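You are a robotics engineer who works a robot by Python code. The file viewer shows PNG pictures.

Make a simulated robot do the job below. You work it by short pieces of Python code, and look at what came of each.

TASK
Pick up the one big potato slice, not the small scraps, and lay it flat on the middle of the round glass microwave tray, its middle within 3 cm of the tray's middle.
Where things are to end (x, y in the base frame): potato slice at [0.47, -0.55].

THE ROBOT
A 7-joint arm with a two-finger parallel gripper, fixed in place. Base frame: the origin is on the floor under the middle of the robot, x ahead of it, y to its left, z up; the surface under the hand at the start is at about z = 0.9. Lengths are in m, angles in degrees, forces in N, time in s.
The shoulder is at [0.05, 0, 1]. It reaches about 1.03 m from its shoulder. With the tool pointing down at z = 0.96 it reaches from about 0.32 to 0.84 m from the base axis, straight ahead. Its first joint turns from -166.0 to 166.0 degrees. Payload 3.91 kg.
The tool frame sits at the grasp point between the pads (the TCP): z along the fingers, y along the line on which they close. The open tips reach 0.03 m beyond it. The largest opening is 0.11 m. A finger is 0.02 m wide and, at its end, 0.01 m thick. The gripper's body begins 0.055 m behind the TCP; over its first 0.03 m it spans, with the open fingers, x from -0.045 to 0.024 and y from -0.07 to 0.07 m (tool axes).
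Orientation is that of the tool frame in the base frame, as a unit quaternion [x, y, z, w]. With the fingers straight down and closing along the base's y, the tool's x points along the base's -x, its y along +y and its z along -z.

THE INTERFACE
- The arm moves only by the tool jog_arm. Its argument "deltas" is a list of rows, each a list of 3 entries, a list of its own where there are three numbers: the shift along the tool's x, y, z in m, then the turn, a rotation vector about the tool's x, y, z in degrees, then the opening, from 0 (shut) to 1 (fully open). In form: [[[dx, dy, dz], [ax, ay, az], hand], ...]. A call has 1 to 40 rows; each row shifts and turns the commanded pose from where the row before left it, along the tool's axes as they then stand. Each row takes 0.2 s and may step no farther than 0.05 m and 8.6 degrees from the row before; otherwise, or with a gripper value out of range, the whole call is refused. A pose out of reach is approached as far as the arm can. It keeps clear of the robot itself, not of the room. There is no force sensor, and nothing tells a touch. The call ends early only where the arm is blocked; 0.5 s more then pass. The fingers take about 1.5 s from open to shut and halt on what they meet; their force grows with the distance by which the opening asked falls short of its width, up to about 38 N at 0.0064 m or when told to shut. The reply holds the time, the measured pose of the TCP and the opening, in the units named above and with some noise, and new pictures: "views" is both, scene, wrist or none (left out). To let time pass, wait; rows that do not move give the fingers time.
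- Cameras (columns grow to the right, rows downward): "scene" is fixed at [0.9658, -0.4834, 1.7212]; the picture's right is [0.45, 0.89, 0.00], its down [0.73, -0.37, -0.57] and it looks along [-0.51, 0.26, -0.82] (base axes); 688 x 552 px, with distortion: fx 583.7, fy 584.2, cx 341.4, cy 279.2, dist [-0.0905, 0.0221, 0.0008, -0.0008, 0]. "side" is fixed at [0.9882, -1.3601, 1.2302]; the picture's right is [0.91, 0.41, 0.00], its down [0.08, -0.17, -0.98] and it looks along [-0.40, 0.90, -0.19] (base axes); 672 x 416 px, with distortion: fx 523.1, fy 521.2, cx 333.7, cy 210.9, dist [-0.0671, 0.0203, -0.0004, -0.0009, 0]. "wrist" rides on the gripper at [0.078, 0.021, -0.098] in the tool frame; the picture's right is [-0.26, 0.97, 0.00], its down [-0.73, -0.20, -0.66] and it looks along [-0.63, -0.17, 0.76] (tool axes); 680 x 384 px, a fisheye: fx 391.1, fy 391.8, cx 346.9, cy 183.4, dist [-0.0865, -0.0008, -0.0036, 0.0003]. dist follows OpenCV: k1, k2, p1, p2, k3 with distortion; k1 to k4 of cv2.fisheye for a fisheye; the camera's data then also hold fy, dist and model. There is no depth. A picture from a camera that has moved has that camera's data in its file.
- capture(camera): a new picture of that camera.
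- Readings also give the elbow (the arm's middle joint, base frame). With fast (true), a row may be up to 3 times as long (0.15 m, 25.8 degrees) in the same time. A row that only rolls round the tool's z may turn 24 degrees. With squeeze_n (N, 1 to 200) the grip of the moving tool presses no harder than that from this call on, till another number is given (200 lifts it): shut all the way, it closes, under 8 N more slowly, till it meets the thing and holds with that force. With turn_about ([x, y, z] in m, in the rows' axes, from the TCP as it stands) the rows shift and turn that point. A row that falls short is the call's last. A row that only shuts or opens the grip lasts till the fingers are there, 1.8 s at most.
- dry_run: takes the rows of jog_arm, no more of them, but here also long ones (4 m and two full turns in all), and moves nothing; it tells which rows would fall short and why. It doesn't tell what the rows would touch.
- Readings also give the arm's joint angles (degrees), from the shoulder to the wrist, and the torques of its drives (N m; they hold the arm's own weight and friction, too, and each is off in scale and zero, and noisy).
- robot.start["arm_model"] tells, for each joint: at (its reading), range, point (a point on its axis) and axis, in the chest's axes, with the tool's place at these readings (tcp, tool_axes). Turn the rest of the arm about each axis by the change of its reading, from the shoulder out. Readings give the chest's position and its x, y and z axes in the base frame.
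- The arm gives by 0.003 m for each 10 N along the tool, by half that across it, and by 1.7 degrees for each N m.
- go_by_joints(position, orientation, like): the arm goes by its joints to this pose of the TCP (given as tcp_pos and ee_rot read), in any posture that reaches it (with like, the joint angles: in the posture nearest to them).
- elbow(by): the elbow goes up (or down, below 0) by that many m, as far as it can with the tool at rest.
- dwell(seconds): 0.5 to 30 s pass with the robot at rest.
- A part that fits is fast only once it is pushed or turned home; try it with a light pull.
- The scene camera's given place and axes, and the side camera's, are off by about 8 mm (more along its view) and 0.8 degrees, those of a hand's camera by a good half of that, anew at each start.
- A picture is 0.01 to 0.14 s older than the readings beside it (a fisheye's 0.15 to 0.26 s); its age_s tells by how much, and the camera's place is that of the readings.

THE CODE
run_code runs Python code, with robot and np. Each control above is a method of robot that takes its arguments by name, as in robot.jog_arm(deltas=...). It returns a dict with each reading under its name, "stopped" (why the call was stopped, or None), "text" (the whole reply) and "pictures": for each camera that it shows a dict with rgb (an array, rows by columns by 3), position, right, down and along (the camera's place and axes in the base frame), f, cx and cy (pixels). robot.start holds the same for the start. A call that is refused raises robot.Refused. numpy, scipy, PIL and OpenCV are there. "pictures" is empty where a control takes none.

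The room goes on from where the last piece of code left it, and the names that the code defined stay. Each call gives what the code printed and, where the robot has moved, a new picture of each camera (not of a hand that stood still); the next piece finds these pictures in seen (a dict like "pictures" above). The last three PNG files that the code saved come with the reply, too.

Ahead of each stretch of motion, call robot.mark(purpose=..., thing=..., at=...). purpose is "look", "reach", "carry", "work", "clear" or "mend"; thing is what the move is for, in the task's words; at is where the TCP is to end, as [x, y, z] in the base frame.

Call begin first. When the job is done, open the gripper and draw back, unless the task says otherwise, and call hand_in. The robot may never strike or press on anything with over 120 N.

Request:
begin()

```text
The code runs in /workdir/runs/start0.
t: 0.0
tcp_pos: [0.5193, -0.0582, 1.1769]
ee_rot: [0.0, 1.0, 0.0, 0.001]
finger_gap: 0.1098
joint angles: [6.1, 4.5, -1.1, 95.9, 0.1, 79.6, -7.2]
joint torques: [-0.24, -11.53, 0.29, -10.27, 0.08, -0.03, 0.09]
elbow: [0.1224, -0.0074, 1.418]
chest position: [0.0, 0.0005, 1.0]
chest axes: [[1.0, -0.0002, -0.0001], [0.0002, 1.0, 0.0], [0.0001, 0.0, 1.0]]
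at 0 s; pictures: scene, wrist, side
```

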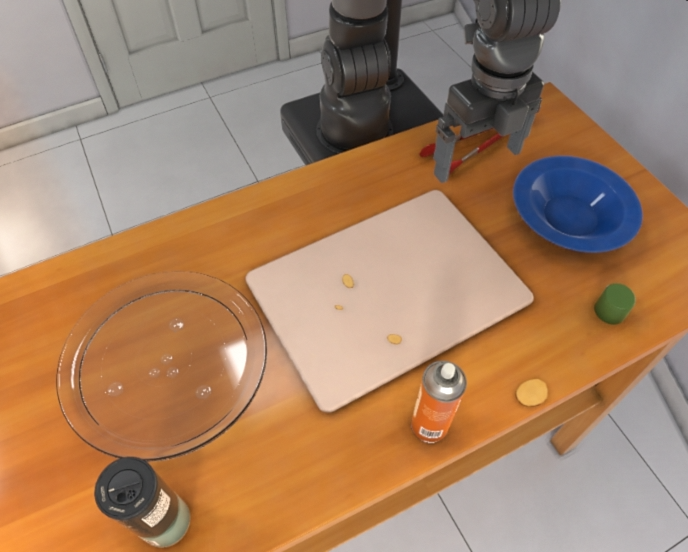

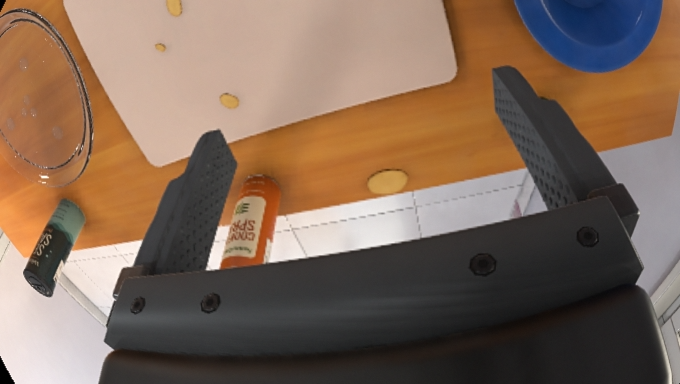

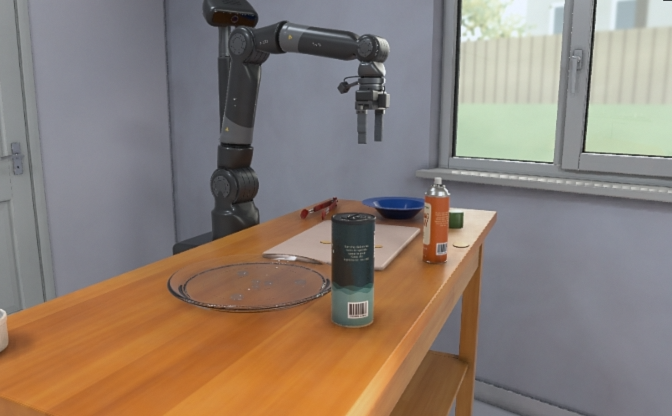

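```python
import cv2
from PIL import Image
S=robot.start
print(S.keys())
for k,p in S['pictures'].items():
    print(k,{a:b for a,b in p.items() if a!='rgb'})
print(S['arm_model'])
def crop(p,box,s,name):
    im=Image.fromarray(p['rgb']).crop(box)
    im=im.resize((im.width*s,im.height*s),Image.BICUBIC); im.save(name)
P=S['pictures']
crop(P['scene'],(400,330,600,460),5,'a.png')
crop(P['side'],(400,170,520,290),7,'b.png')
crop(P['wrist'],(320,130,460,230),7,'c.png')
```

```text
dict_keys(['stopped', 'text', 't', 'tcp_pos', 'ee_rot', 'finger_gap', 'joint angles', 'joint torques', 'elbow', 'chest position', 'chest axes', 'pictures', 'arm_model'])
scene {'position': array([ 0.9658, -0.4834,  1.7212]), 'right': array([0.4528, 0.8916, 0.    ]), 'down': array([ 0.7336, -0.3726, -0.5684]), 'along': array([-0.5068,  0.2574, -0.8228]), 'f': 583.7, 'cx': 341.4, 'cy': 279.2, 'fy': 584.2, 'dist': array([-0.0905,  0.0221,  0.0008, -0.0008,  0.    ]), 'model': 'radial', 'age_s': 0.032}
wrist {'position': array([ 0.4423, -0.0357,  1.275 ]), 'right': array([2.584e-01, 9.661e-01, 1.000e-04]), 'down': array([ 0.7291, -0.1951,  0.6561]), 'along': array([ 0.6338, -0.1694, -0.7547]), 'f': 391.1, 'cx': 346.9, 'cy': 183.4, 'fy': 391.8, 'dist': array([-0.0865, -0.0008, -0.0036,  0.0003]), 'model': 'fisheye', 'age_s': 0.195}
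side {'position': array([ 0.9882, -1.3601,  1.2302]), 'right': array([0.9129, 0.4083, 0.    ]), 'down': array([ 0.0779, -0.1741, -0.9816]), 'along': array([-0.4008,  0.8961, -0.1907]), 'f': 523.1, 'cx': 333.7, 'cy': 210.9, 'fy': 521.2, 'dist': array([-0.0671,  0.0203, -0.0004, -0.0009,  0.    ]), 'model': 'radial', 'age_s': 0.042}
{'at': [6.1, 4.51, -1.06, 95.92, 0.08, 79.57, -7.16], 'range': [[-164.0, 164.0], [-84.0, 118.0], [-147.0, 147.0], [2.0, 147.0], [-164.0, 164.0], [-115.0, 115.0], [-172.0, 172.0]], 'point': [[0.05, 0.0, -0.1798], [0.0499, 0.0, 0.0002], [0.0598, -0.0011, 0.1258], [0.122, -0.0085, 0.4158], [0.254, -0.025, 0.4316], [0.5194, -0.0584, 0.3824], [0.5194, -0.0584, 0.3124]], 'axis': [[0.0001, 0.0, -1.0], [0.1063, 0.9943, 0.0], [0.0782, -0.0084, 0.9969], [0.1246, 0.9922, -0.0014], [0.9758, -0.1228, -0.1809], [0.1249, 0.9922, 0.0], [0.0001, -0.0001, -1.0]], 'slides': [False, False, False, False, False, False, False], 'tcp': [0.5194, -0.0584, 0.1774], 'tool_axes': [[-1.0, 0.0003, -0.0001], [0.0003, 1.0, -0.0001], [0.0001, -0.0001, -1.0]]}
at 0 s; pictures: a.png, b.png, c.png
```

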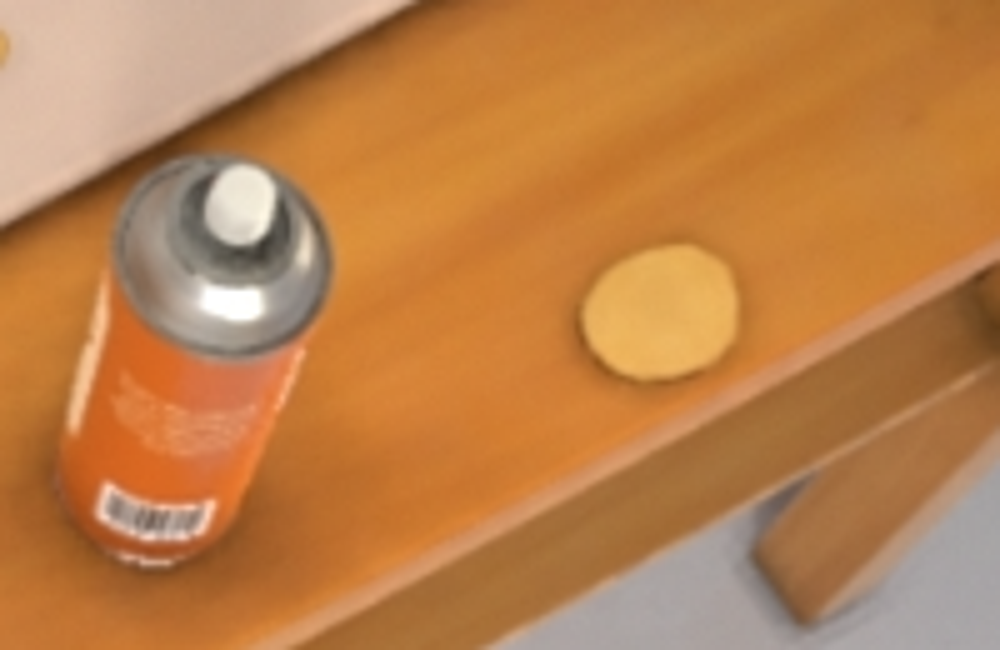

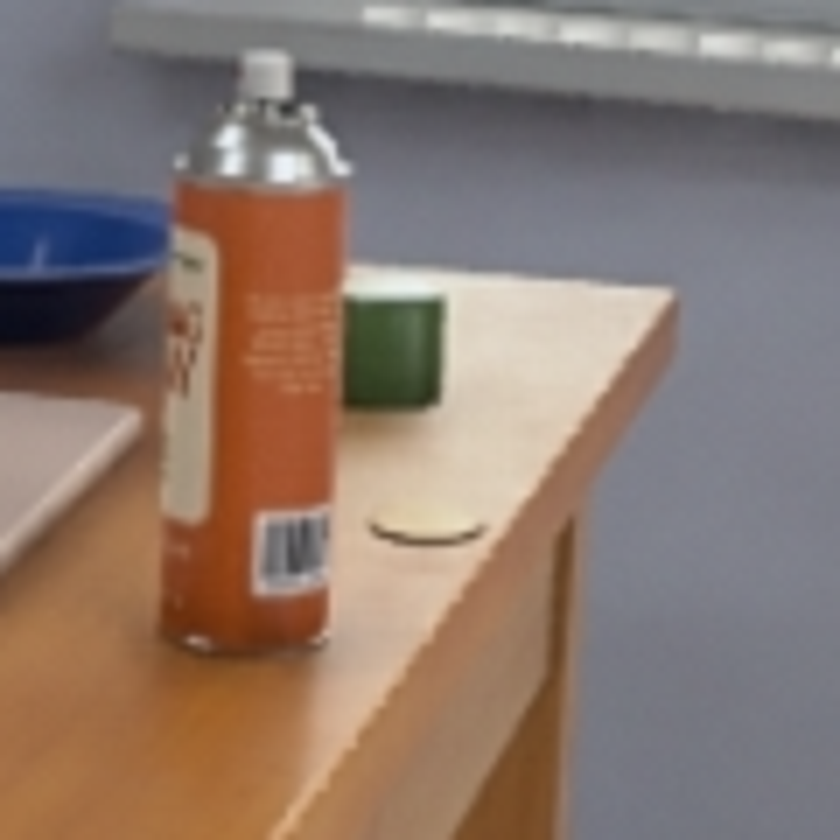

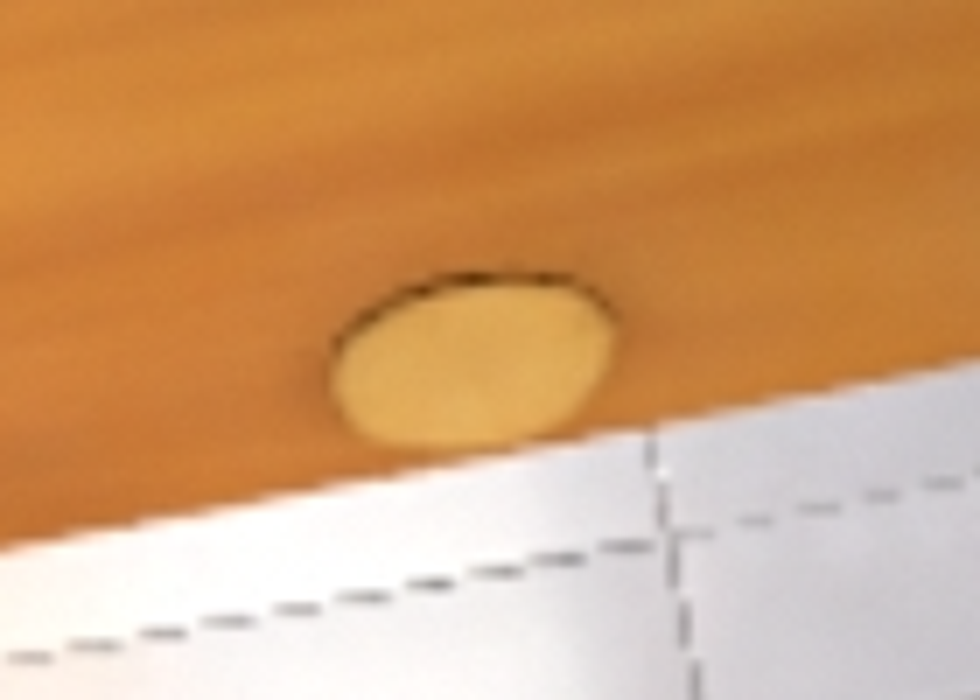

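```python
from scipy.spatial.transform import Rotation as R
def KK(p): return np.array([[p['f'],0,p['cx']],[0,p['fy'],p['cy']],[0,0,1.]])
def ray(p,uv):
    u=np.array(uv,float).reshape(-1,1,2)
    if p['model']=='fisheye': n=cv2.fisheye.undistortPoints(u,KK(p),np.array(p['dist'],float))
    else: n=cv2.undistortPoints(u,KK(p),np.array(p['dist'],float))
    n=n.reshape(-1,2)
    d=n[:,:1]*p['right']+n[:,1:]*p['down']+p['along']
    d/=np.linalg.norm(d,axis=1,keepdims=True)
    return d[0] if np.ndim(uv)==1 else d
def onz(p,uv,z):
    d=ray(p,uv); t=(z-p['position'][2])/d[...,2]
    return p['position']+d*np.asarray(t)[...,None]
def proj(p,X):
    X=np.array(X,float).reshape(-1,3)-p['position']
    c=np.stack([X@p['right'],X@p['down'],X@p['along']],1)
    if p['model']=='fisheye': u,_=cv2.fisheye.projectPoints(c.reshape(-1,1,3),np.zeros(3),np.zeros(3),KK(p),np.array(p['dist'],float))
    else: u,_=cv2.projectPoints(c,np.zeros(3),np.zeros(3),KK(p),np.array(p['dist'],float))
    return u.reshape(-1,2)
def tri(obs):
    A=np.zeros((3,3));b=np.zeros(3)
    for p,uv in obs:
        d=ray(p,uv);M=np.eye(3)-np.outer(d,d);A+=M;b+=M@p['position']
    X=np.linalg.solve(A,b)
    return X,[np.round(proj(p,X)[0]-uv,1) for p,uv in obs]
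np.set_printoptions(precision=4,suppress=True)
sc,sd,wr=P['scene'],P['side'],P['wrist']
a=(400+660/5-.5,330+312/5-.5); b=(400+428/7-.5,170+520/7-.5); c=(320+473/7-.5,130+366/7-.5)
print(tri([(sc,a),(sd,b),(wr,c)]));print(tri([(sc,a),(sd,b)]));print(tri([(sc,a),(wr,c)]))
for z in (0.89,0.9,0.91): print(z,onz(sc,a,z),onz(sd,b,z),onz(wr,c,z))
print('scraps',tri([(sc,(394,339)),(wr,(229,100.5))]),tri([(sc,(338.5,307.5)),(wr,(160,47))]))
print('can top',tri([(sc,(448,371)),(sd,(438,178.5))]))
print('can base',onz(sc,(431,430),0.9))
print('edge',onz(sc,[(460,459),(598,383),(300,540),(680,338)],0.9))
print('shaker',tri([(sc,(126,487)),(sd,(354,217))]))
crop(sc,(40,250,290,480),4,'a.png')
crop(sd,(150,230,400,340),4,'b.png')
crop(wr,(0,0,140,220),4,'c.png')
```

```text
(array([ 0.769 , -0.0667,  0.8989]), [array([-5.9, -3.1]), array([ 3.4, -0.1]), array([ 2.5, -0.3])])
(array([ 0.7679, -0.0602,  0.8952]), [array([-3.6, -4.5]), array([3.3, 0.7])])
(array([ 0.7747, -0.0658,  0.8966]), [array([-3.6,  0.4]), array([3.9, 1.6])])
0.89 [ 0.7753 -0.0571  0.89  ] [ 0.7552 -0.0358  0.89  ] [ 0.7765 -0.0707  0.89  ]
0.9 [ 0.7776 -0.0622  0.9   ] [ 0.7621 -0.0748  0.9   ] [ 0.7678 -0.0698  0.9   ]
0.91 [ 0.7799 -0.0674  0.91  ] [ 0.7689 -0.1137  0.91  ] [ 0.7591 -0.0689  0.91  ]
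scraps (array([ 0.6024, -0.2096,  0.9081]), [array([-2.4, -0.7]), array([3.2, 1.2])]) (array([ 0.5109, -0.2606,  0.9089]), [array([-1.5, -0.8]), array([2.2, 0.8])])
can top (array([ 0.7412, -0.2296,  1.0803]), [array([-4.2, -5.4]), array([3.6, 1. ])])
can base [ 0.7578 -0.2309  0.9   ]
edge [[ 0.8137 -0.2166  0.9   ]
 [ 0.8145  0.0401  0.9   ]
 [ 0.8091 -0.4652  0.9   ]
 [ 0.8172  0.2179  0.9   ]]
shaker (array([ 0.6979, -0.622 ,  1.0643]), [array([-3. , -3.8]), array([3.2, 1.5])])
at 0 s; pictures: a.png, b.png, c.png
```

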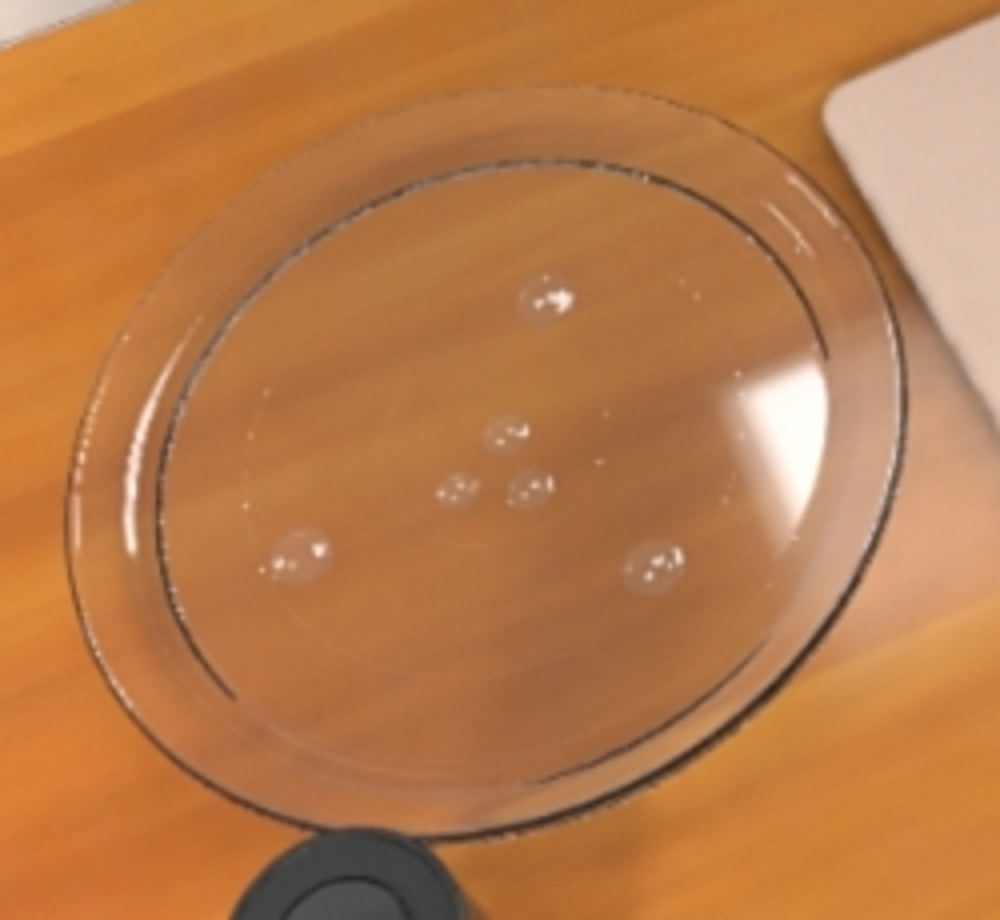

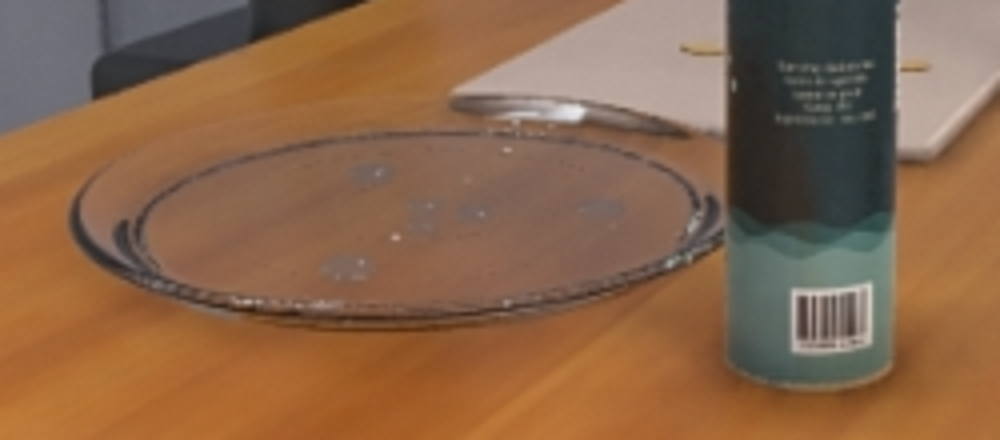

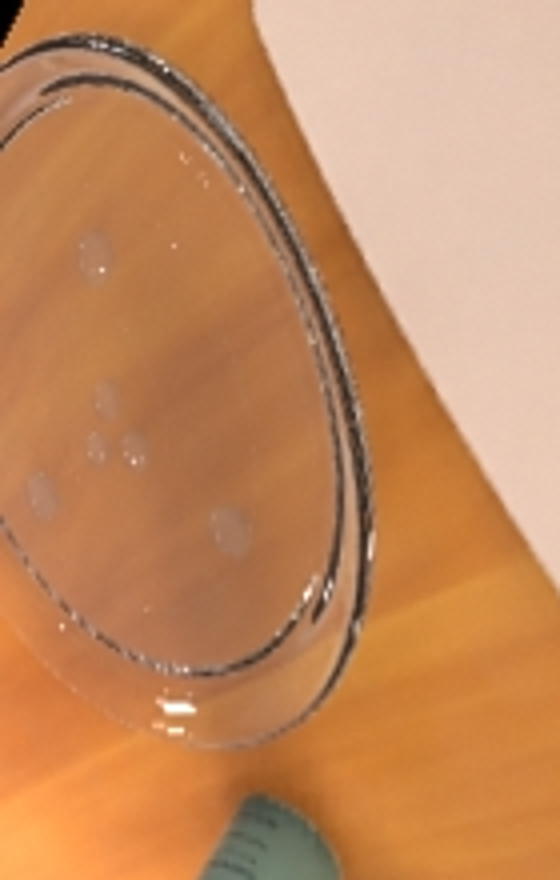

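```python
from scipy import ndimage as ndi
def outline(p,c,rmax,n=72,show=None):
    im=p['rgb'].astype(np.float32)
    ch=im[...,1]*0.6+im[...,2]*0.4
    pts=[]
    rs=np.arange(2,rmax,0.1)
    for t in np.linspace(0,2*np.pi,n,endpoint=False):
        x=c[0]+rs*np.cos(t);y=c[1]+rs*np.sin(t)
        v=ndi.map_coordinates(ch,[y,x],order=3)
        g=ndi.gaussian_filter1d(v,5,order=1)
        i=np.argmin(g); pts.append((x[i],y[i]))
    return np.array(pts)
def ell(X):
    (cx,cy),(a,b),an=cv2.fitEllipse((X[:,:2]*1000).astype(np.float32))
    return np.round([cx,cy,a,b,an],1)
o=outline(sc,a,22);X=onz(sc,o,0.9);print(ell(X))
for an in range(0,180,15):
    d=np.array([np.cos(np.radians(an)),np.sin(np.radians(an))]);print(an,round(np.ptp(X[:,:2]@d)*1000,1),end='; ')
o2=outline(wr,c,25);X2=onz(wr,o2,0.9);print();print(ell(X2))
# tray
f=lambda x,y:(40+x/4-.5,250+y/4-.5); g=lambda x,y:(150+x/4-.5,230+y/4-.5); h=lambda x,y:(x/4-.5,y/4-.5)
feet=[[(sc,f(546,298)),(sd,g(370,173)),(wr,h(94,257))],[(sc,f(302,557)),(sd,g(346,268)),(wr,h(42,495))],[(sc,f(655,567)),(sd,g(601,208)),(wr,h(230,532))]]
T=[tri(o_) for o_ in feet]
for t in T: print(t)
print(np.mean([t[0] for t in T],0), onz(sc,f(499,472),0.903))
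print('cap',onz(sc,(612,310),0.9))
```

```text
[778.1 -61.5  39.6  53.2   3.8]
0 39.7; 15 41.1; 30 43.4; 45 46.0; 60 48.7; 75 51.5; 90 53.4; 105 53.1; 120 51.1; 135 48.7; 150 44.9; 165 40.9; 
[768.3 -69.7  37.6  52.1   1.7]
(array([ 0.4131, -0.5105,  0.9029]), [array([-2.6, -2. ]), array([3.5, 1.5]), array([-0.9, -1. ])])
(array([ 0.48  , -0.6306,  0.9024]), [array([-2.5, -2.6]), array([3.6, 2. ]), array([-0.7, -0.3])])
(array([ 0.5446, -0.5097,  0.9032]), [array([-2.9, -2.8]), array([3.9, 1.3]), array([-0.7, -1. ])])
[ 0.4792 -0.5502  0.9028] [ 0.4857 -0.5487  0.903 ]
cap [0.7221 0.1512 0.9   ]
at 0 s; pictures: none, as the robot has not moved
```

```python
crop(wr,(160,110,260,210),8,'a.png')
crop(wr,(470,50,570,150),8,'b.png')
crop(sc,(420,90,550,195),7,'c.png')
tcp=np.array(S['tcp_pos']);Rt=R.from_quat(S['ee_rot']).as_matrix()
for sy in (-1,1):
    pts=[tcp+Rt@np.array([sx*0.01,sy*yy,0.03]) for yy in (0.055,0.065) for sx in (-1,1)]
    print(sy,proj(wr,pts).round(1).tolist(),proj(sc,pts).round(1).tolist(),proj(sd,pts).round(1).tolist())
```

```text
-1 [[227.7, 171.0], [208.1, 135.0], [209.1, 175.6], [189.1, 140.8]] [[438.8, 182.3], [431.0, 172.9], [432.6, 184.6], [424.8, 175.2]] [[369.5, 143.3], [362.1, 143.1], [368.1, 143.5], [360.6, 143.3]]
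1 [[481.7, 116.0], [477.5, 71.9], [504.2, 111.9], [501.5, 68.1]] [[504.1, 157.3], [495.8, 148.5], [509.7, 155.1], [501.4, 146.4]] [[383.5, 141.0], [376.6, 140.8], [384.7, 140.8], [377.8, 140.6]]
at 0 s; pictures: a.png, b.png, c.png
```

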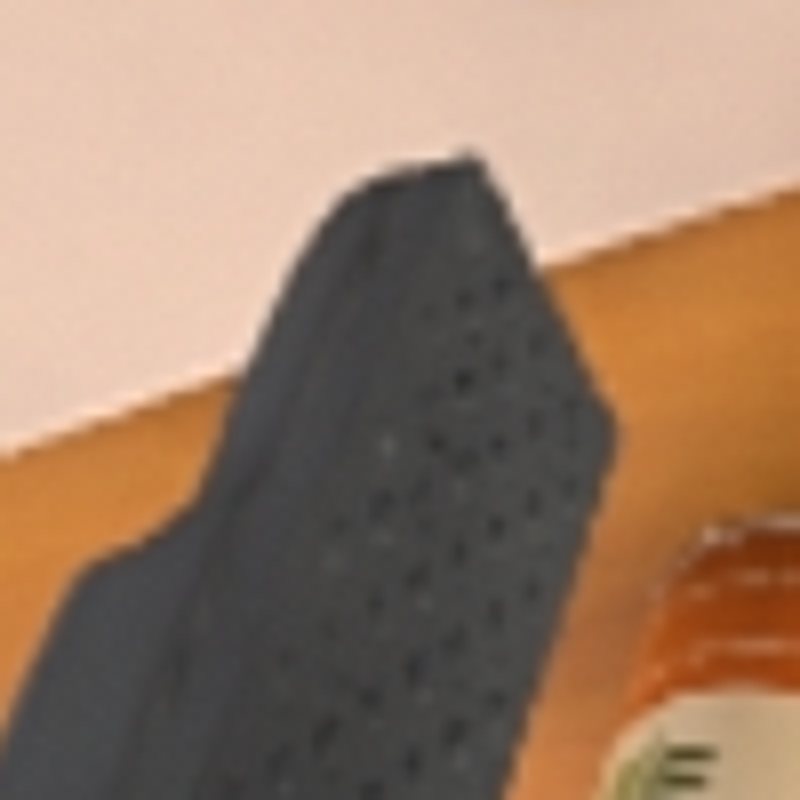

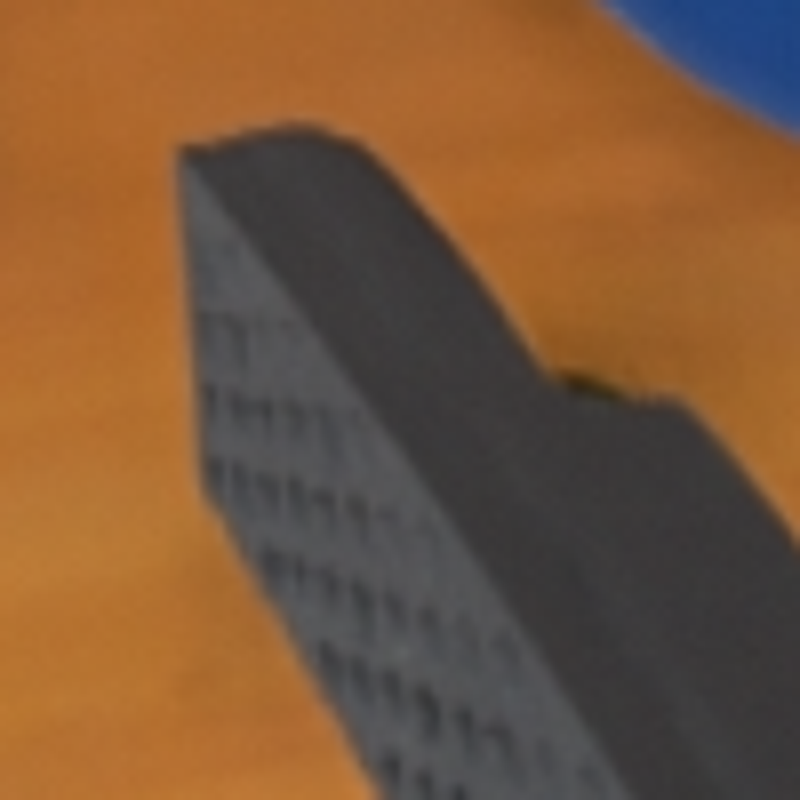

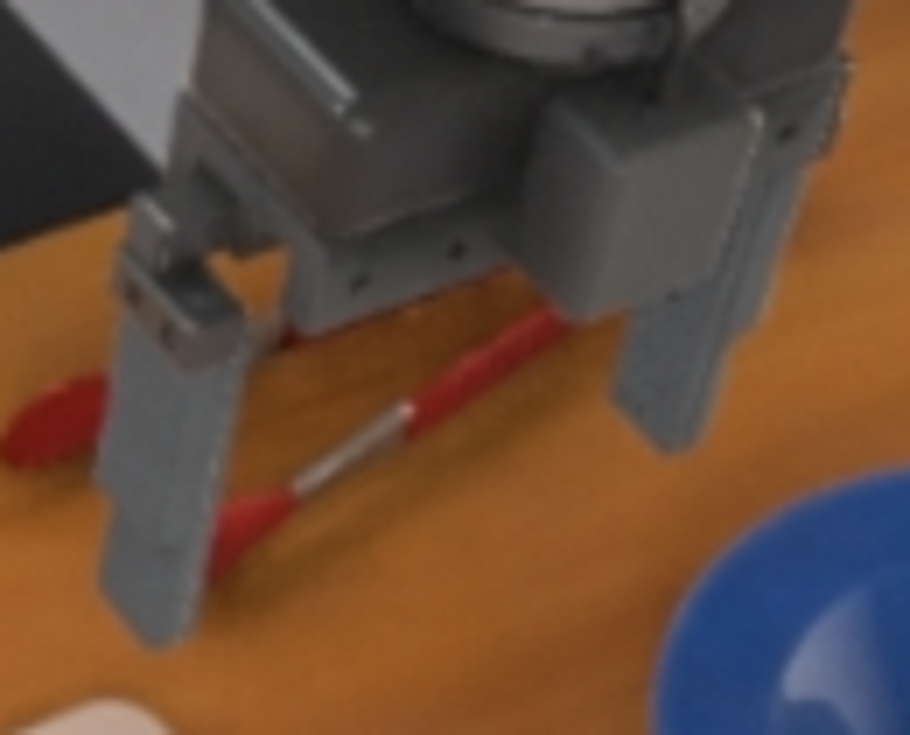

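```python
from scipy.optimize import least_squares
def adj(p,x):
    # x: shift (camera axes), rotvec (camera axes)
    M=np.stack([p['right'],p['down'],p['along']],1)
    U,_,Vt=np.linalg.svd(M);M=U@Vt
    M2=M@R.from_rotvec(x[3:]).as_matrix()
    q=dict(p);q['position']=p['position']+M@x[:3];q['right'],q['down'],q['along']=M2.T
    return q
def tp(r,v): return np.array(r['tcp_pos'])+R.from_quat(r['ee_rot']).apply(v)
# known points: (camname,pic,X,uv,sigma)
known=[]
for v,uv in [((0.01,-0.055,0.03),(218.3,128.8)),((-0.01,-0.055,0.03),(237,163.5)),((0.01,0.055,0.03),(492,68)),((-0.01,0.055,0.03),(494.8,111))]:
    known.append(('wrist',wr,tp(S,v),uv,1.5))
k=lambda x,y:(420+x/7-.5,90+y/7-.5)
known+= [('scene',sc,tp(S,(0.01,0.055,0.03)),k(612,398),1.0),('scene',sc,tp(S,(-0.01,0.055,0.03)),k(668,455),1.0),('scene',sc,tp(S,(-0.01,-0.055,0.03)),k(188,640),1.0)]
tracks={'slice':[('scene',sc,a),('side',sd,b),('wrist',wr,c)],
 's1':[('scene',sc,(394,339)),('wrist',wr,(229,100.5))],
 's2':[('scene',sc,(338.5,307.5)),('wrist',wr,(160,47))],
 'can':[('scene',sc,(448,371)),('side',sd,(438,178.5))]}
for i,o_ in enumerate(feet): tracks['f%d'%i]=[(n,p,uv) for n,(p,uv) in zip(('scene','side','wrist'),o_)]
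idx={'scene':0,'side':1,'wrist':2}
def BA(verbose=True):
    names=list(tracks)
    X0=np.concatenate([tri([(p,uv) for _,p,uv in tracks[n]])[0] for n in names])
    sig=np.concatenate([[.005,.005,.008]+[np.radians(.5)]*3]*2+[[.003,.003,.004]+[np.radians(.3)]*3])
    def res(x):
        r=list(x[:18]/sig)
        for n,p,X,uv,s in known: r+=list((proj(adj(p,x[6*idx[n]:6*idx[n]+6]),X)[0]-uv)/s)
        for j,nm in enumerate(names):
            for n,p,uv in tracks[nm]: r+=list((proj(adj(p,x[6*idx[n]:6*idx[n]+6]),x[18+3*j:21+3*j])[0]-uv)/0.7)
        return np.array(r)
    s=least_squares(res,np.r_[np.zeros(18),X0],x_scale=0.01)
    C=np.linalg.inv(s.jac.T@s.jac);sd_=np.sqrt(np.diag(C))
    cal={n:s.x[6*i:6*i+6] for n,i in idx.items()}
    pts={nm:s.x[18+3*j:21+3*j] for j,nm in enumerate(names)}
    if verbose:
        print('cost',s.cost,len(s.fun));print(cal)
        for j,nm in enumerate(names): print(nm,pts[nm],sd_[18+3*j:21+3*j])
        print(np.round(s.fun[18:],1))
    return cal,pts
cal,pts=BA()
print('tray',np.mean([pts['f%d'%i] for i in range(3)],0))
print(robot.dry_run(deltas=[[[-0.25,-0.01,0.19],[0,0,0],0.7],[[0,0,0.06],[0,0,0],0.7]])['text'])
```

```text
cost 9.621696916800193 68
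{'scene': array([-0.0031, -0.002 ,  0.012 , -0.003 , -0.0091,  0.0005]), 'side': array([ 0.0033,  0.0008,  0.0022, -0.0003,  0.0037, -0.0014]), 'wrist': array([-0.0046,  0.0021,  0.0015, -0.0009, -0.0027, -0.0046])}
slice [ 0.7691 -0.0759  0.9005] [0.0019 0.0015 0.0026]
s1 [ 0.6004 -0.2185  0.9109] [0.0015 0.0014 0.0023]
s2 [ 0.5101 -0.2697  0.9108] [0.0015 0.0016 0.0024]
can [ 0.7432 -0.2392  1.0826] [0.0017 0.002  0.0029]
f0 [ 0.4173 -0.5154  0.9067] [0.0021 0.0028 0.0028]
f1 [ 0.4836 -0.634   0.9067] [0.0023 0.0033 0.0029]
f2 [ 0.5477 -0.5146  0.9071] [0.002  0.0027 0.0026]
[ 0.2 -0.4  0.5  1.1 -0.7 -0.6 -0.3  0.2 -1.2 -0.4 -0.7  0.3  1.6 -0.6
 -0.5  0.4 -0.6 -0.2  0.6  0.2  0.1  0.  -0.1 -0.   0.5  0.2 -0.4 -0.2
 -0.1 -0.2  0.4  0.1  0.2  0.   0.   0.2 -0.3  0.   0.  -0.2 -0.1  0.1
  0.1  0.2 -0.1  0.2  0.3 -0.2 -0.2 -0.3]
tray [ 0.4829 -0.5547  0.9068]
every row is in reach
at 0 s; pictures: scene, wrist, side
```

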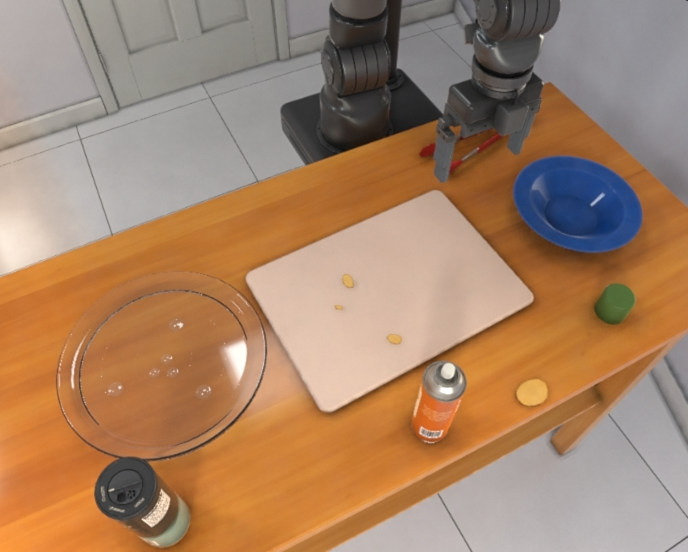

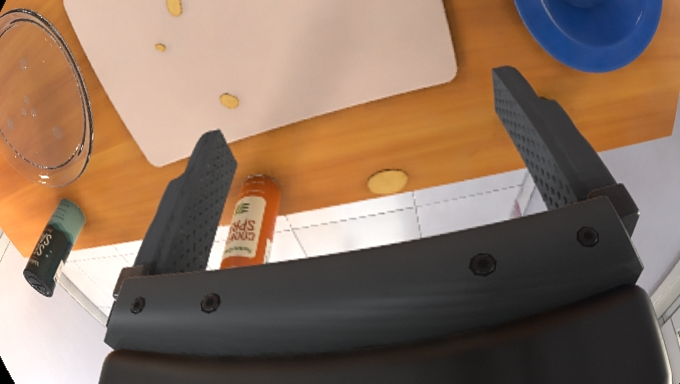

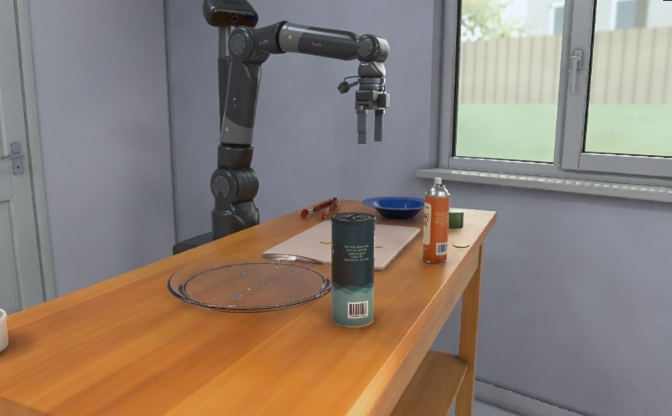

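```python
cmd={'p':np.array([0.5194,-0.0584,1.1772]),'R':R.from_quat([0,1,0,0]),'g':1.0}
def rows_for(ps,Rs=None,gs=None):
    p,Q=cmd['p'].copy(),cmd['R'];rows=[]
    for i,pn in enumerate(ps):
        Qn=Q if Rs is None else Rs[i]
        g=cmd['g'] if gs is None else gs[i]
        rows.append([Q.inv().apply(np.array(pn)-p).tolist(),(Q.inv()*Qn).as_rotvec(degrees=True).tolist(),float(g)])
        p,Q=np.array(pn,float),Qn
    return rows,p,Q,g
def run(ps,Rs=None,gs=None,**kw):
    rows,p,Q,g=rows_for(ps,Rs,gs)
    r=robot.jog_arm(deltas=rows,**kw)
    cmd.update(p=p,R=Q,g=g)
    print('cmd',p,'|',r['tcp_pos'],r['ee_rot'],r['finger_gap'],r['joint torques'],r['stopped'])
    return r
def bez(cp,n):
    from math import comb
    cp=np.array(cp,float);m=len(cp)-1;t=np.linspace(0,1,400)
    B=sum(comb(m,i)*((1-t)**(m-i)*t**i)[:,None]*cp[i] for i in range(m+1))
    L=np.r_[0,np.cumsum(np.linalg.norm(np.diff(B,axis=0),axis=1))]
    u=np.arange(1,n+1)/n; s=0.35*u+0.65*(3*u**2-2*u**3)
    return np.stack([np.interp(s*L[-1],L,B[:,j]) for j in range(3)],1),s
goal=[0.769,-0.075,0.972]
ps,s=bez([cmd['p'],[0.74,-0.07,1.09],goal],11)
robot.mark(purpose='reach',thing='big potato slice',at=[0.769,-0.075,0.93])
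r1=run(ps,gs=1-0.33*s,views='none')
print(r1['text'])
```

```text
cmd [ 0.769 -0.075  0.972] | [0.7702, -0.0732, 0.9733] [0.0, 1.0, -0.002, -0.001] 0.078 [-0.33, -23.82, 0.05, -10.27, 0.08, 0.05, 0.13] None
t: 3.1
tcp_pos: [0.7702, -0.0732, 0.9733]
ee_rot: [0.0, 1.0, -0.002, -0.001]
finger_gap: 0.078
joint angles: [5.4, 46.4, -0.7, 61.3, 0.3, 72.4, -5.9]
joint torques: [-0.33, -23.82, 0.05, -10.27, 0.08, 0.05, 0.13]
elbow: [0.3812, -0.0327, 1.2601]
joints allow a turn about the tool's z of: [200.0, -180.0]
chest position: [0.0, 0.0005, 1.0]
chest axes: [[1.0, -0.0002, -0.0001], [0.0002, 1.0, 0.0], [0.0001, 0.0, 1.0]]
at 3 s; pictures: scene, wrist, side
```

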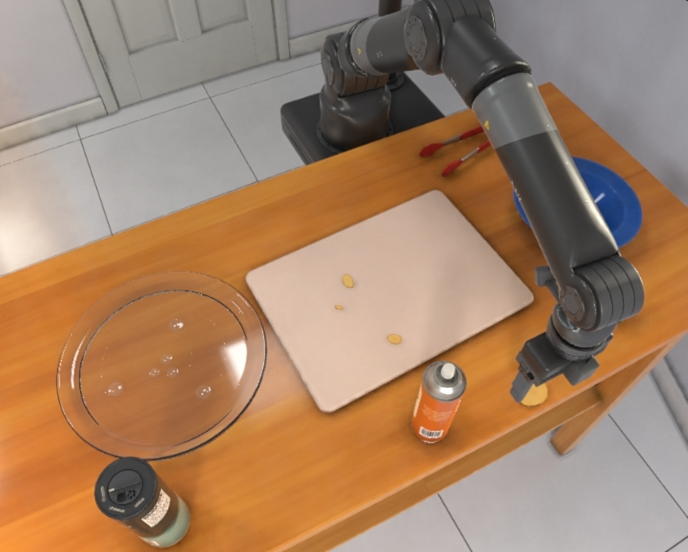

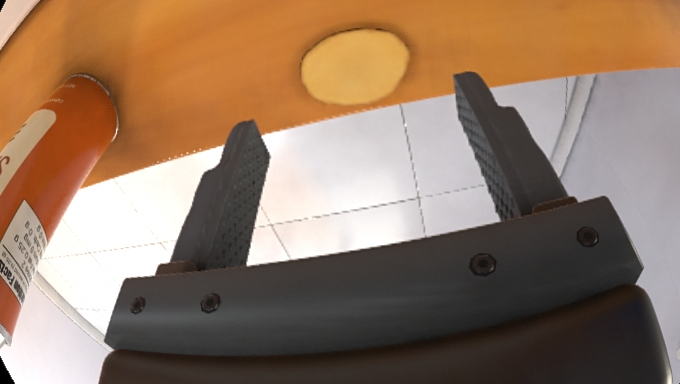

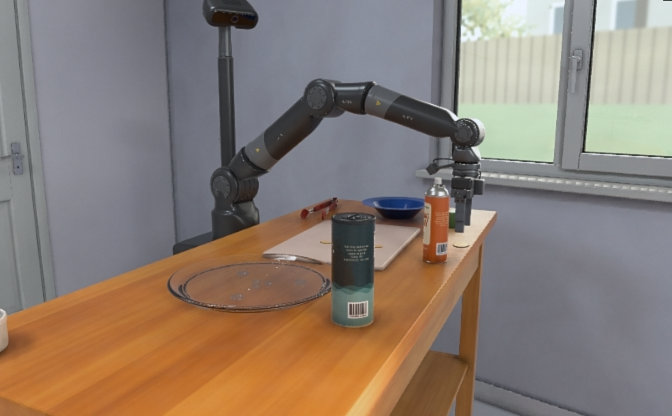

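```python
c1=robot.capture(camera='wrist');print(c1['text'])
w1=c1['pictures']['wrist'];sd1=seen['side'];sc1=seen['scene']
crop(w1,(285,10,425,120),7,'a.png')
im=Image.new('RGB',(1200,720))
im.paste(Image.fromarray(w1['rgb']).crop((225,105,285,177)).resize((600,720),Image.BICUBIC),(0,0))
im.paste(Image.fromarray(w1['rgb']).crop((440,58,500,130)).resize((600,720),Image.BICUBIC),(600,0));im.save('b.png')
crop(sd1,(430,190,500,260),12,'c.png')
```

```text
taken
at 3 s; pictures: a.png, b.png, c.png
```

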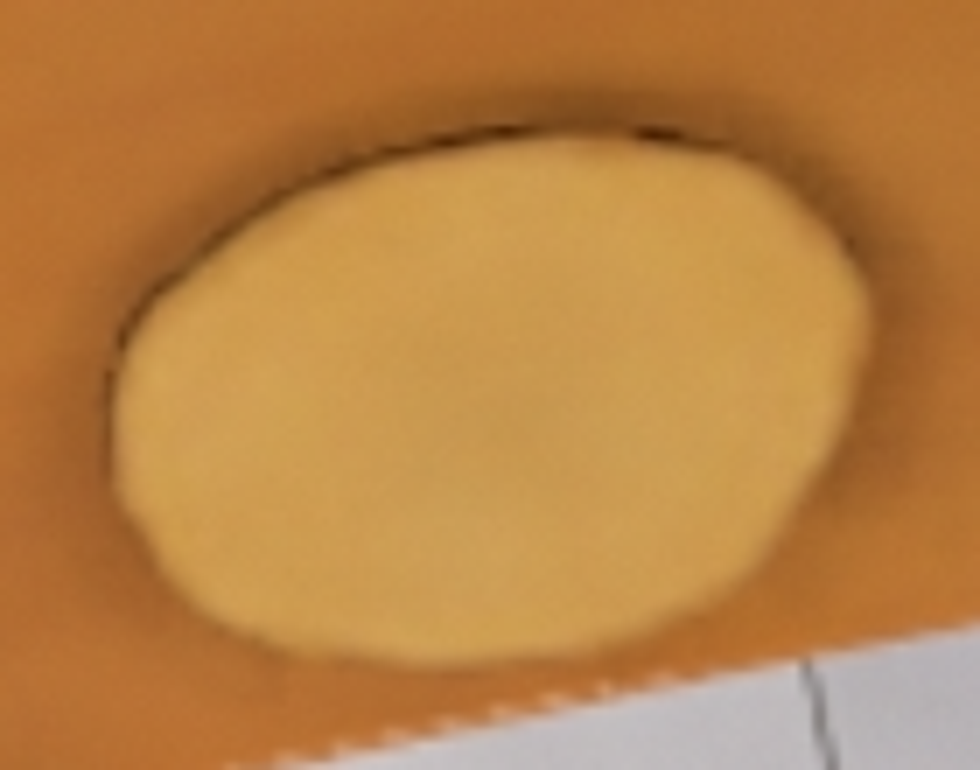

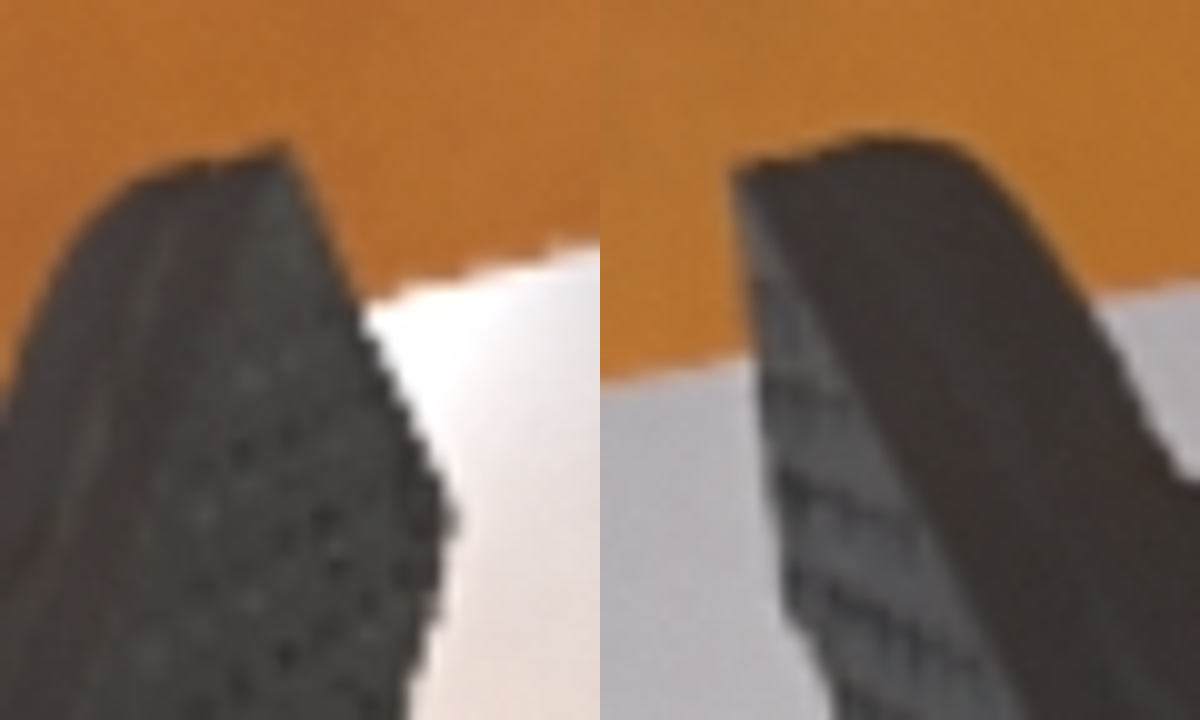

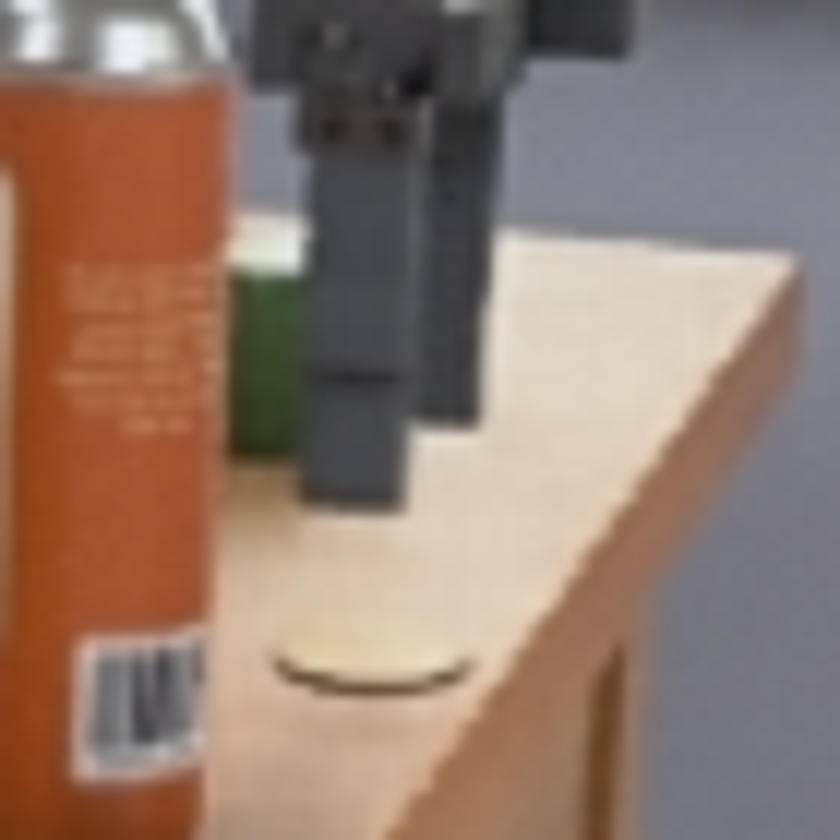

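```python
print(c1.keys()); print(w1['position'], seen['wrist']['position'])
def outline2(p,c,r0,r1,n=72):
    im=p['rgb'].astype(np.float32)
    ch=ndi.gaussian_filter(im[...,1]-0.5*im[...,0],0.5)
    pts=[];rs=np.arange(r0,r1,0.1)
    for t in np.linspace(0,2*np.pi,n,endpoint=False):
        x=c[0]+rs*np.cos(t);y=c[1]+rs*np.sin(t)
        v=ndi.map_coordinates(ch,[y,x],order=3)
        g=ndi.gaussian_filter1d(v,6,order=1)
        ok=np.cumsum(ndi.map_coordinates(im[...,2],[y,x],order=1)>140)==0
        i=np.argmin(np.where(ok,g,0)); pts.append((x[i],y[i]))
    return np.array(pts)
o1=outline2(w1,(355,66),28,62); o0=outline2(wr,c,6,24); os_=outline2(sc,a,7,20)
def center_uv(p,o,n):
    q=adj(p,cal[n]);X=onz(q,o,0.901);e=ell(X);print(n,e)
    return proj(q,[e[0]/1000,e[1]/1000,0.901])[0]
tracks['slice']=[('scene',sc,center_uv(sc,os_,'scene')),('side',sd,(430+372/12-.5,190+652/12-.5)),('wrist',wr,center_uv(wr,o0,'wrist')),('wrist',w1,center_uv(w1,o1,'wrist'))]
hg=0.0737/2
for v,uv in [((0.01,-hg,0.03),(225+28.8-.5,105+14-.5)),((-0.01,-hg,0.03),(225+45.7-.5,105+51.5-.5)),((0.01,hg,0.03),(440+13-.5,58+16.5-.5)),((-0.01,hg,0.03),(440+18.5-.5,58+60.5-.5))]:
    known.append(('wrist',w1,tp(r1,v),uv,1.5))
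known.append(('side',sd1,tp(r1,(0,-hg-0.007,0.03)),(430+353/12-.5,190+510/12-.5),0.7))
cal,pts=BA()
q=adj(w1,cal['wrist']);X=onz(q,o1,pts['slice'][2]);print(ell(X),X.min(0),X.max(0))
print('edge',onz(q,[(285+805/7,10+660/7),(300,123),(560,76),(200,153)],pts['slice'][2]-0.002))
import matplotlib;matplotlib.use('Agg');import matplotlib.pyplot as plt
plt.figure(figsize=(7,7));plt.plot(X[:,1],X[:,0],'.-')
X0=onz(adj(sc,cal['scene']),os_,pts['slice'][2]);plt.plot(X0[:,1],X0[:,0],'r.')
X0=onz(adj(wr,cal['wrist']),o0,pts['slice'][2]);plt.plot(X0[:,1],X0[:,0],'g.');plt.axis('equal');plt.grid();plt.savefig('a.png')
```

```text
dict_keys(['stopped', 'text', 'taken', 'pictures'])
[ 0.6938 -0.0516  1.0704] [ 0.6938 -0.0516  1.0704]
scene [769.5 -74.7  38.9  52.    3.7]
wrist [768.7 -76.2  37.2  52.1   2.6]
wrist [768.2 -74.1  39.2  52.2   3.2]
cost 29.66078600921262 80
{'scene': array([-0.0026, -0.0023,  0.0168, -0.003 , -0.0076, -0.003 ]), 'side': array([ 0.0056,  0.0012,  0.0093,  0.0007,  0.0029, -0.0061]), 'wrist': array([-0.0044,  0.0019,  0.0037, -0.0006, -0.0007, -0.0055])}
slice [ 0.7683 -0.0737  0.9021] [0.0008 0.0004 0.0017]
s1 [ 0.6008 -0.2166  0.9118] [0.001  0.0012 0.0019]
s2 [ 0.5112 -0.2676  0.9115] [0.0011 0.0014 0.0019]
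can [ 0.7427 -0.2379  1.0838] [0.0013 0.0018 0.0021]
f0 [ 0.4195 -0.5122  0.9069] [0.0016 0.0022 0.0022]
f1 [ 0.4856 -0.63    0.9067] [0.0017 0.0026 0.0023]
f2 [ 0.549  -0.5111  0.9074] [0.0014 0.0021 0.002 ]
[-1.8 -0.5 -1.3  1.3 -0.1 -1.2  0.3  0.  -1.1 -0.4 -0.5  0.4  1.3 -0.6
  2.6 -0.9  3.4  0.8 -1.8 -0.  -1.4  1.  -0.7 -0.6 -0.6  0.2 -0.5  0.3
  1.6  0.3 -0.3  0.   0.2  0.1 -0.2 -0.1  0.7  0.4 -0.5 -0.2 -0.2 -0.3
  0.6  0.2  0.2  0.1  0.2  0.2 -0.5 -0.1 -0.1 -0.1  0.1  0.1 -0.   0.1
 -0.   0.2  0.5 -0.1 -0.4 -0.4]
[768.3 -73.6  38.5  51.3   3.2] [ 0.7494 -0.0991  0.9021] [ 0.788  -0.0476  0.9021]
edge [[ 0.7936 -0.0567  0.9001]
 [ 0.7918 -0.1082  0.9001]
 [ 0.7925  0.0332  0.9001]
 [ 0.7942 -0.1707  0.9001]]
Traceback (most recent call last):
  File "code8", line 26, in <module>
    import matplotlib;matplotlib.use('Agg');import matplotlib.pyplot as plt
    ^^^^^^^^^^^^^^^^^
ModuleNotFoundError: No module named 'matplotlib'
at 3 s; pictures: none, as the robot has not moved
```

```python
hg=0.078/2
for i,v in enumerate([(0.01,-hg,0.03),(-0.01,-hg,0.03),(0.01,hg,0.03),(-0.01,hg,0.03)]):
    n,p,X,uv,s_=known[7+i];known[7+i]=(n,p,tp(r1,v),uv,s_)
n,p,X,uv,s_=known[11];known[11]=(n,p,tp(r1,(0,-hg-0.007,0.03)),uv,s_)
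cal,pts=BA()
q=adj(w1,cal['wrist']);X=onz(q,o1,pts['slice'][2]);print(ell(X),X.min(0),X.max(0))
print('ends',X[np.argmin(X[:,1])],X[np.argmax(X[:,1])])
img=np.full((700,700,3),255,np.uint8)
for XX,col in ((X,(0,0,255)),(onz(adj(sc,cal['scene']),os_,pts['slice'][2]),(255,0,0)),(onz(adj(wr,cal['wrist']),o0,pts['slice'][2]),(0,160,0))):
    for x in XX: cv2.circle(img,(int(350+(x[1]+0.074)*1e4),int(350+(x[0]-0.768)*1e4)),3,col,-1)
cv2.line(img,(0,350),(700,350),(0,0,0));cv2.line(img,(350,0),(350,700),(0,0,0))
Image.fromarray(img).save('a.png')
```

```text
cost 14.790946708568939 80
{'scene': array([-0.0023, -0.0022,  0.0157, -0.0024, -0.0086, -0.0013]), 'side': array([ 0.0048,  0.0008,  0.0075,  0.0008,  0.003 , -0.0039]), 'wrist': array([-0.0046,  0.0026,  0.0012,  0.001 ,  0.    , -0.0056])}
slice [ 0.7681 -0.0737  0.9017] [0.0008 0.0004 0.0017]
s1 [ 0.6001 -0.2171  0.9117] [0.001  0.0012 0.0019]
s2 [ 0.5102 -0.2682  0.9117] [0.0011 0.0014 0.002 ]
can [ 0.7426 -0.2383  1.0839] [0.0013 0.0018 0.0021]
f0 [ 0.4183 -0.513   0.9076] [0.0016 0.0022 0.0022]
f1 [ 0.4845 -0.631   0.9074] [0.0017 0.0026 0.0023]
f2 [ 0.5481 -0.512   0.908 ] [0.0014 0.0021 0.002 ]
[-0.4 -0.7 -0.1  0.8 -1.6 -0.8 -1.2  0.  -1.1 -0.2 -0.6  0.6  1.4 -0.4
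  0.4 -0.1  1.1  1.1  0.8 -0.2  0.9  0.3 -0.7 -0.6 -0.2  0.  -0.4  0.3
  1.1  0.  -0.3  0.1  0.2  0.1 -0.2 -0.1  0.4  0.2 -0.4 -0.2 -0.2 -0.2
  0.5  0.2  0.1 -0.   0.1  0.2 -0.2 -0.  -0.1 -0.2  0.1  0.1  0.1  0.1
 -0.1  0.1  0.4 -0.2 -0.2 -0.3]
[768.  -73.6  39.1  52.1   3.2] [ 0.7489 -0.0995  0.9017] [ 0.7881 -0.0472  0.9017]
ends [ 0.7677 -0.0995  0.9017] [ 0.7654 -0.0472  0.9017]
at 3 s; pictures: a.png
```

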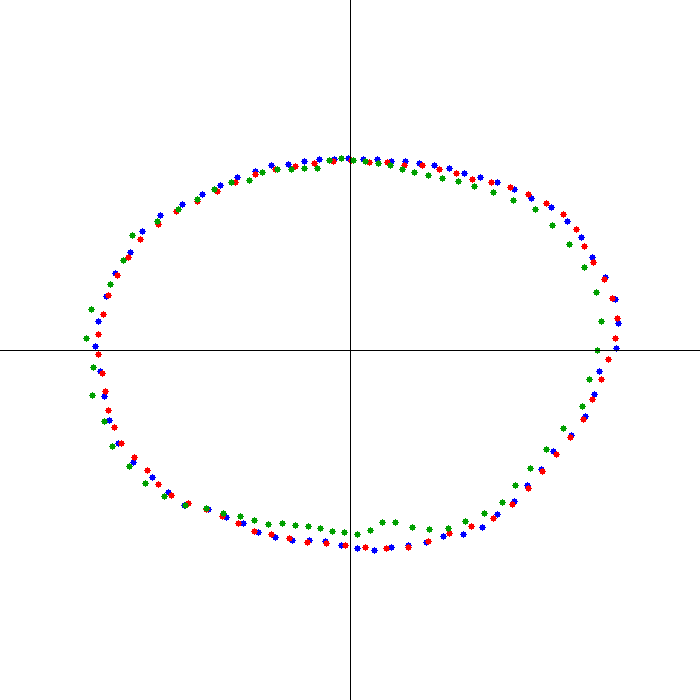

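```python
ps,s=bez([cmd['p'],[0.7668,-0.0745,0.9325]],5)
r2=run(ps,gs=[0.63,0.6,0.6,0.6,0.6],views='none',squeeze_n=8)
print(r2['text'])
c2=robot.capture(camera='wrist');w2=c2['pictures']['wrist'];sd2=robot.capture(camera='side')['pictures']['side']
crop(w2,(245,50,485,180),5,'a.png');crop(sd2,(435,215,490,260),16,'b.png')
```

```text
cmd [ 0.7668 -0.0745  0.9325] | [0.7672, -0.074, 0.9337] [0.001, 1.0, 0.001, 0.001] 0.071 [-0.46, -24.06, 0.08, -10.37, 0.09, -0.12, 0.16] None
t: 4.9
tcp_pos: [0.7672, -0.074, 0.9337]
ee_rot: [0.001, 1.0, 0.001, 0.001]
finger_gap: 0.071
joint angles: [5.7, 47.4, -0.5, 65.1, 0.6, 67.4, -6.2]
joint torques: [-0.46, -24.06, 0.08, -10.37, 0.09, -0.12, 0.16]
elbow: [0.3843, -0.0326, 1.2553]
joints allow a turn about the tool's z of: [200.0, -190.0]
chest position: [0.0, 0.0005, 1.0]
chest axes: [[1.0, -0.0002, -0.0001], [0.0002, 1.0, 0.0], [0.0001, 0.0, 1.0]]
at 5 s; pictures: scene, wrist, side, a.png, b.png
```

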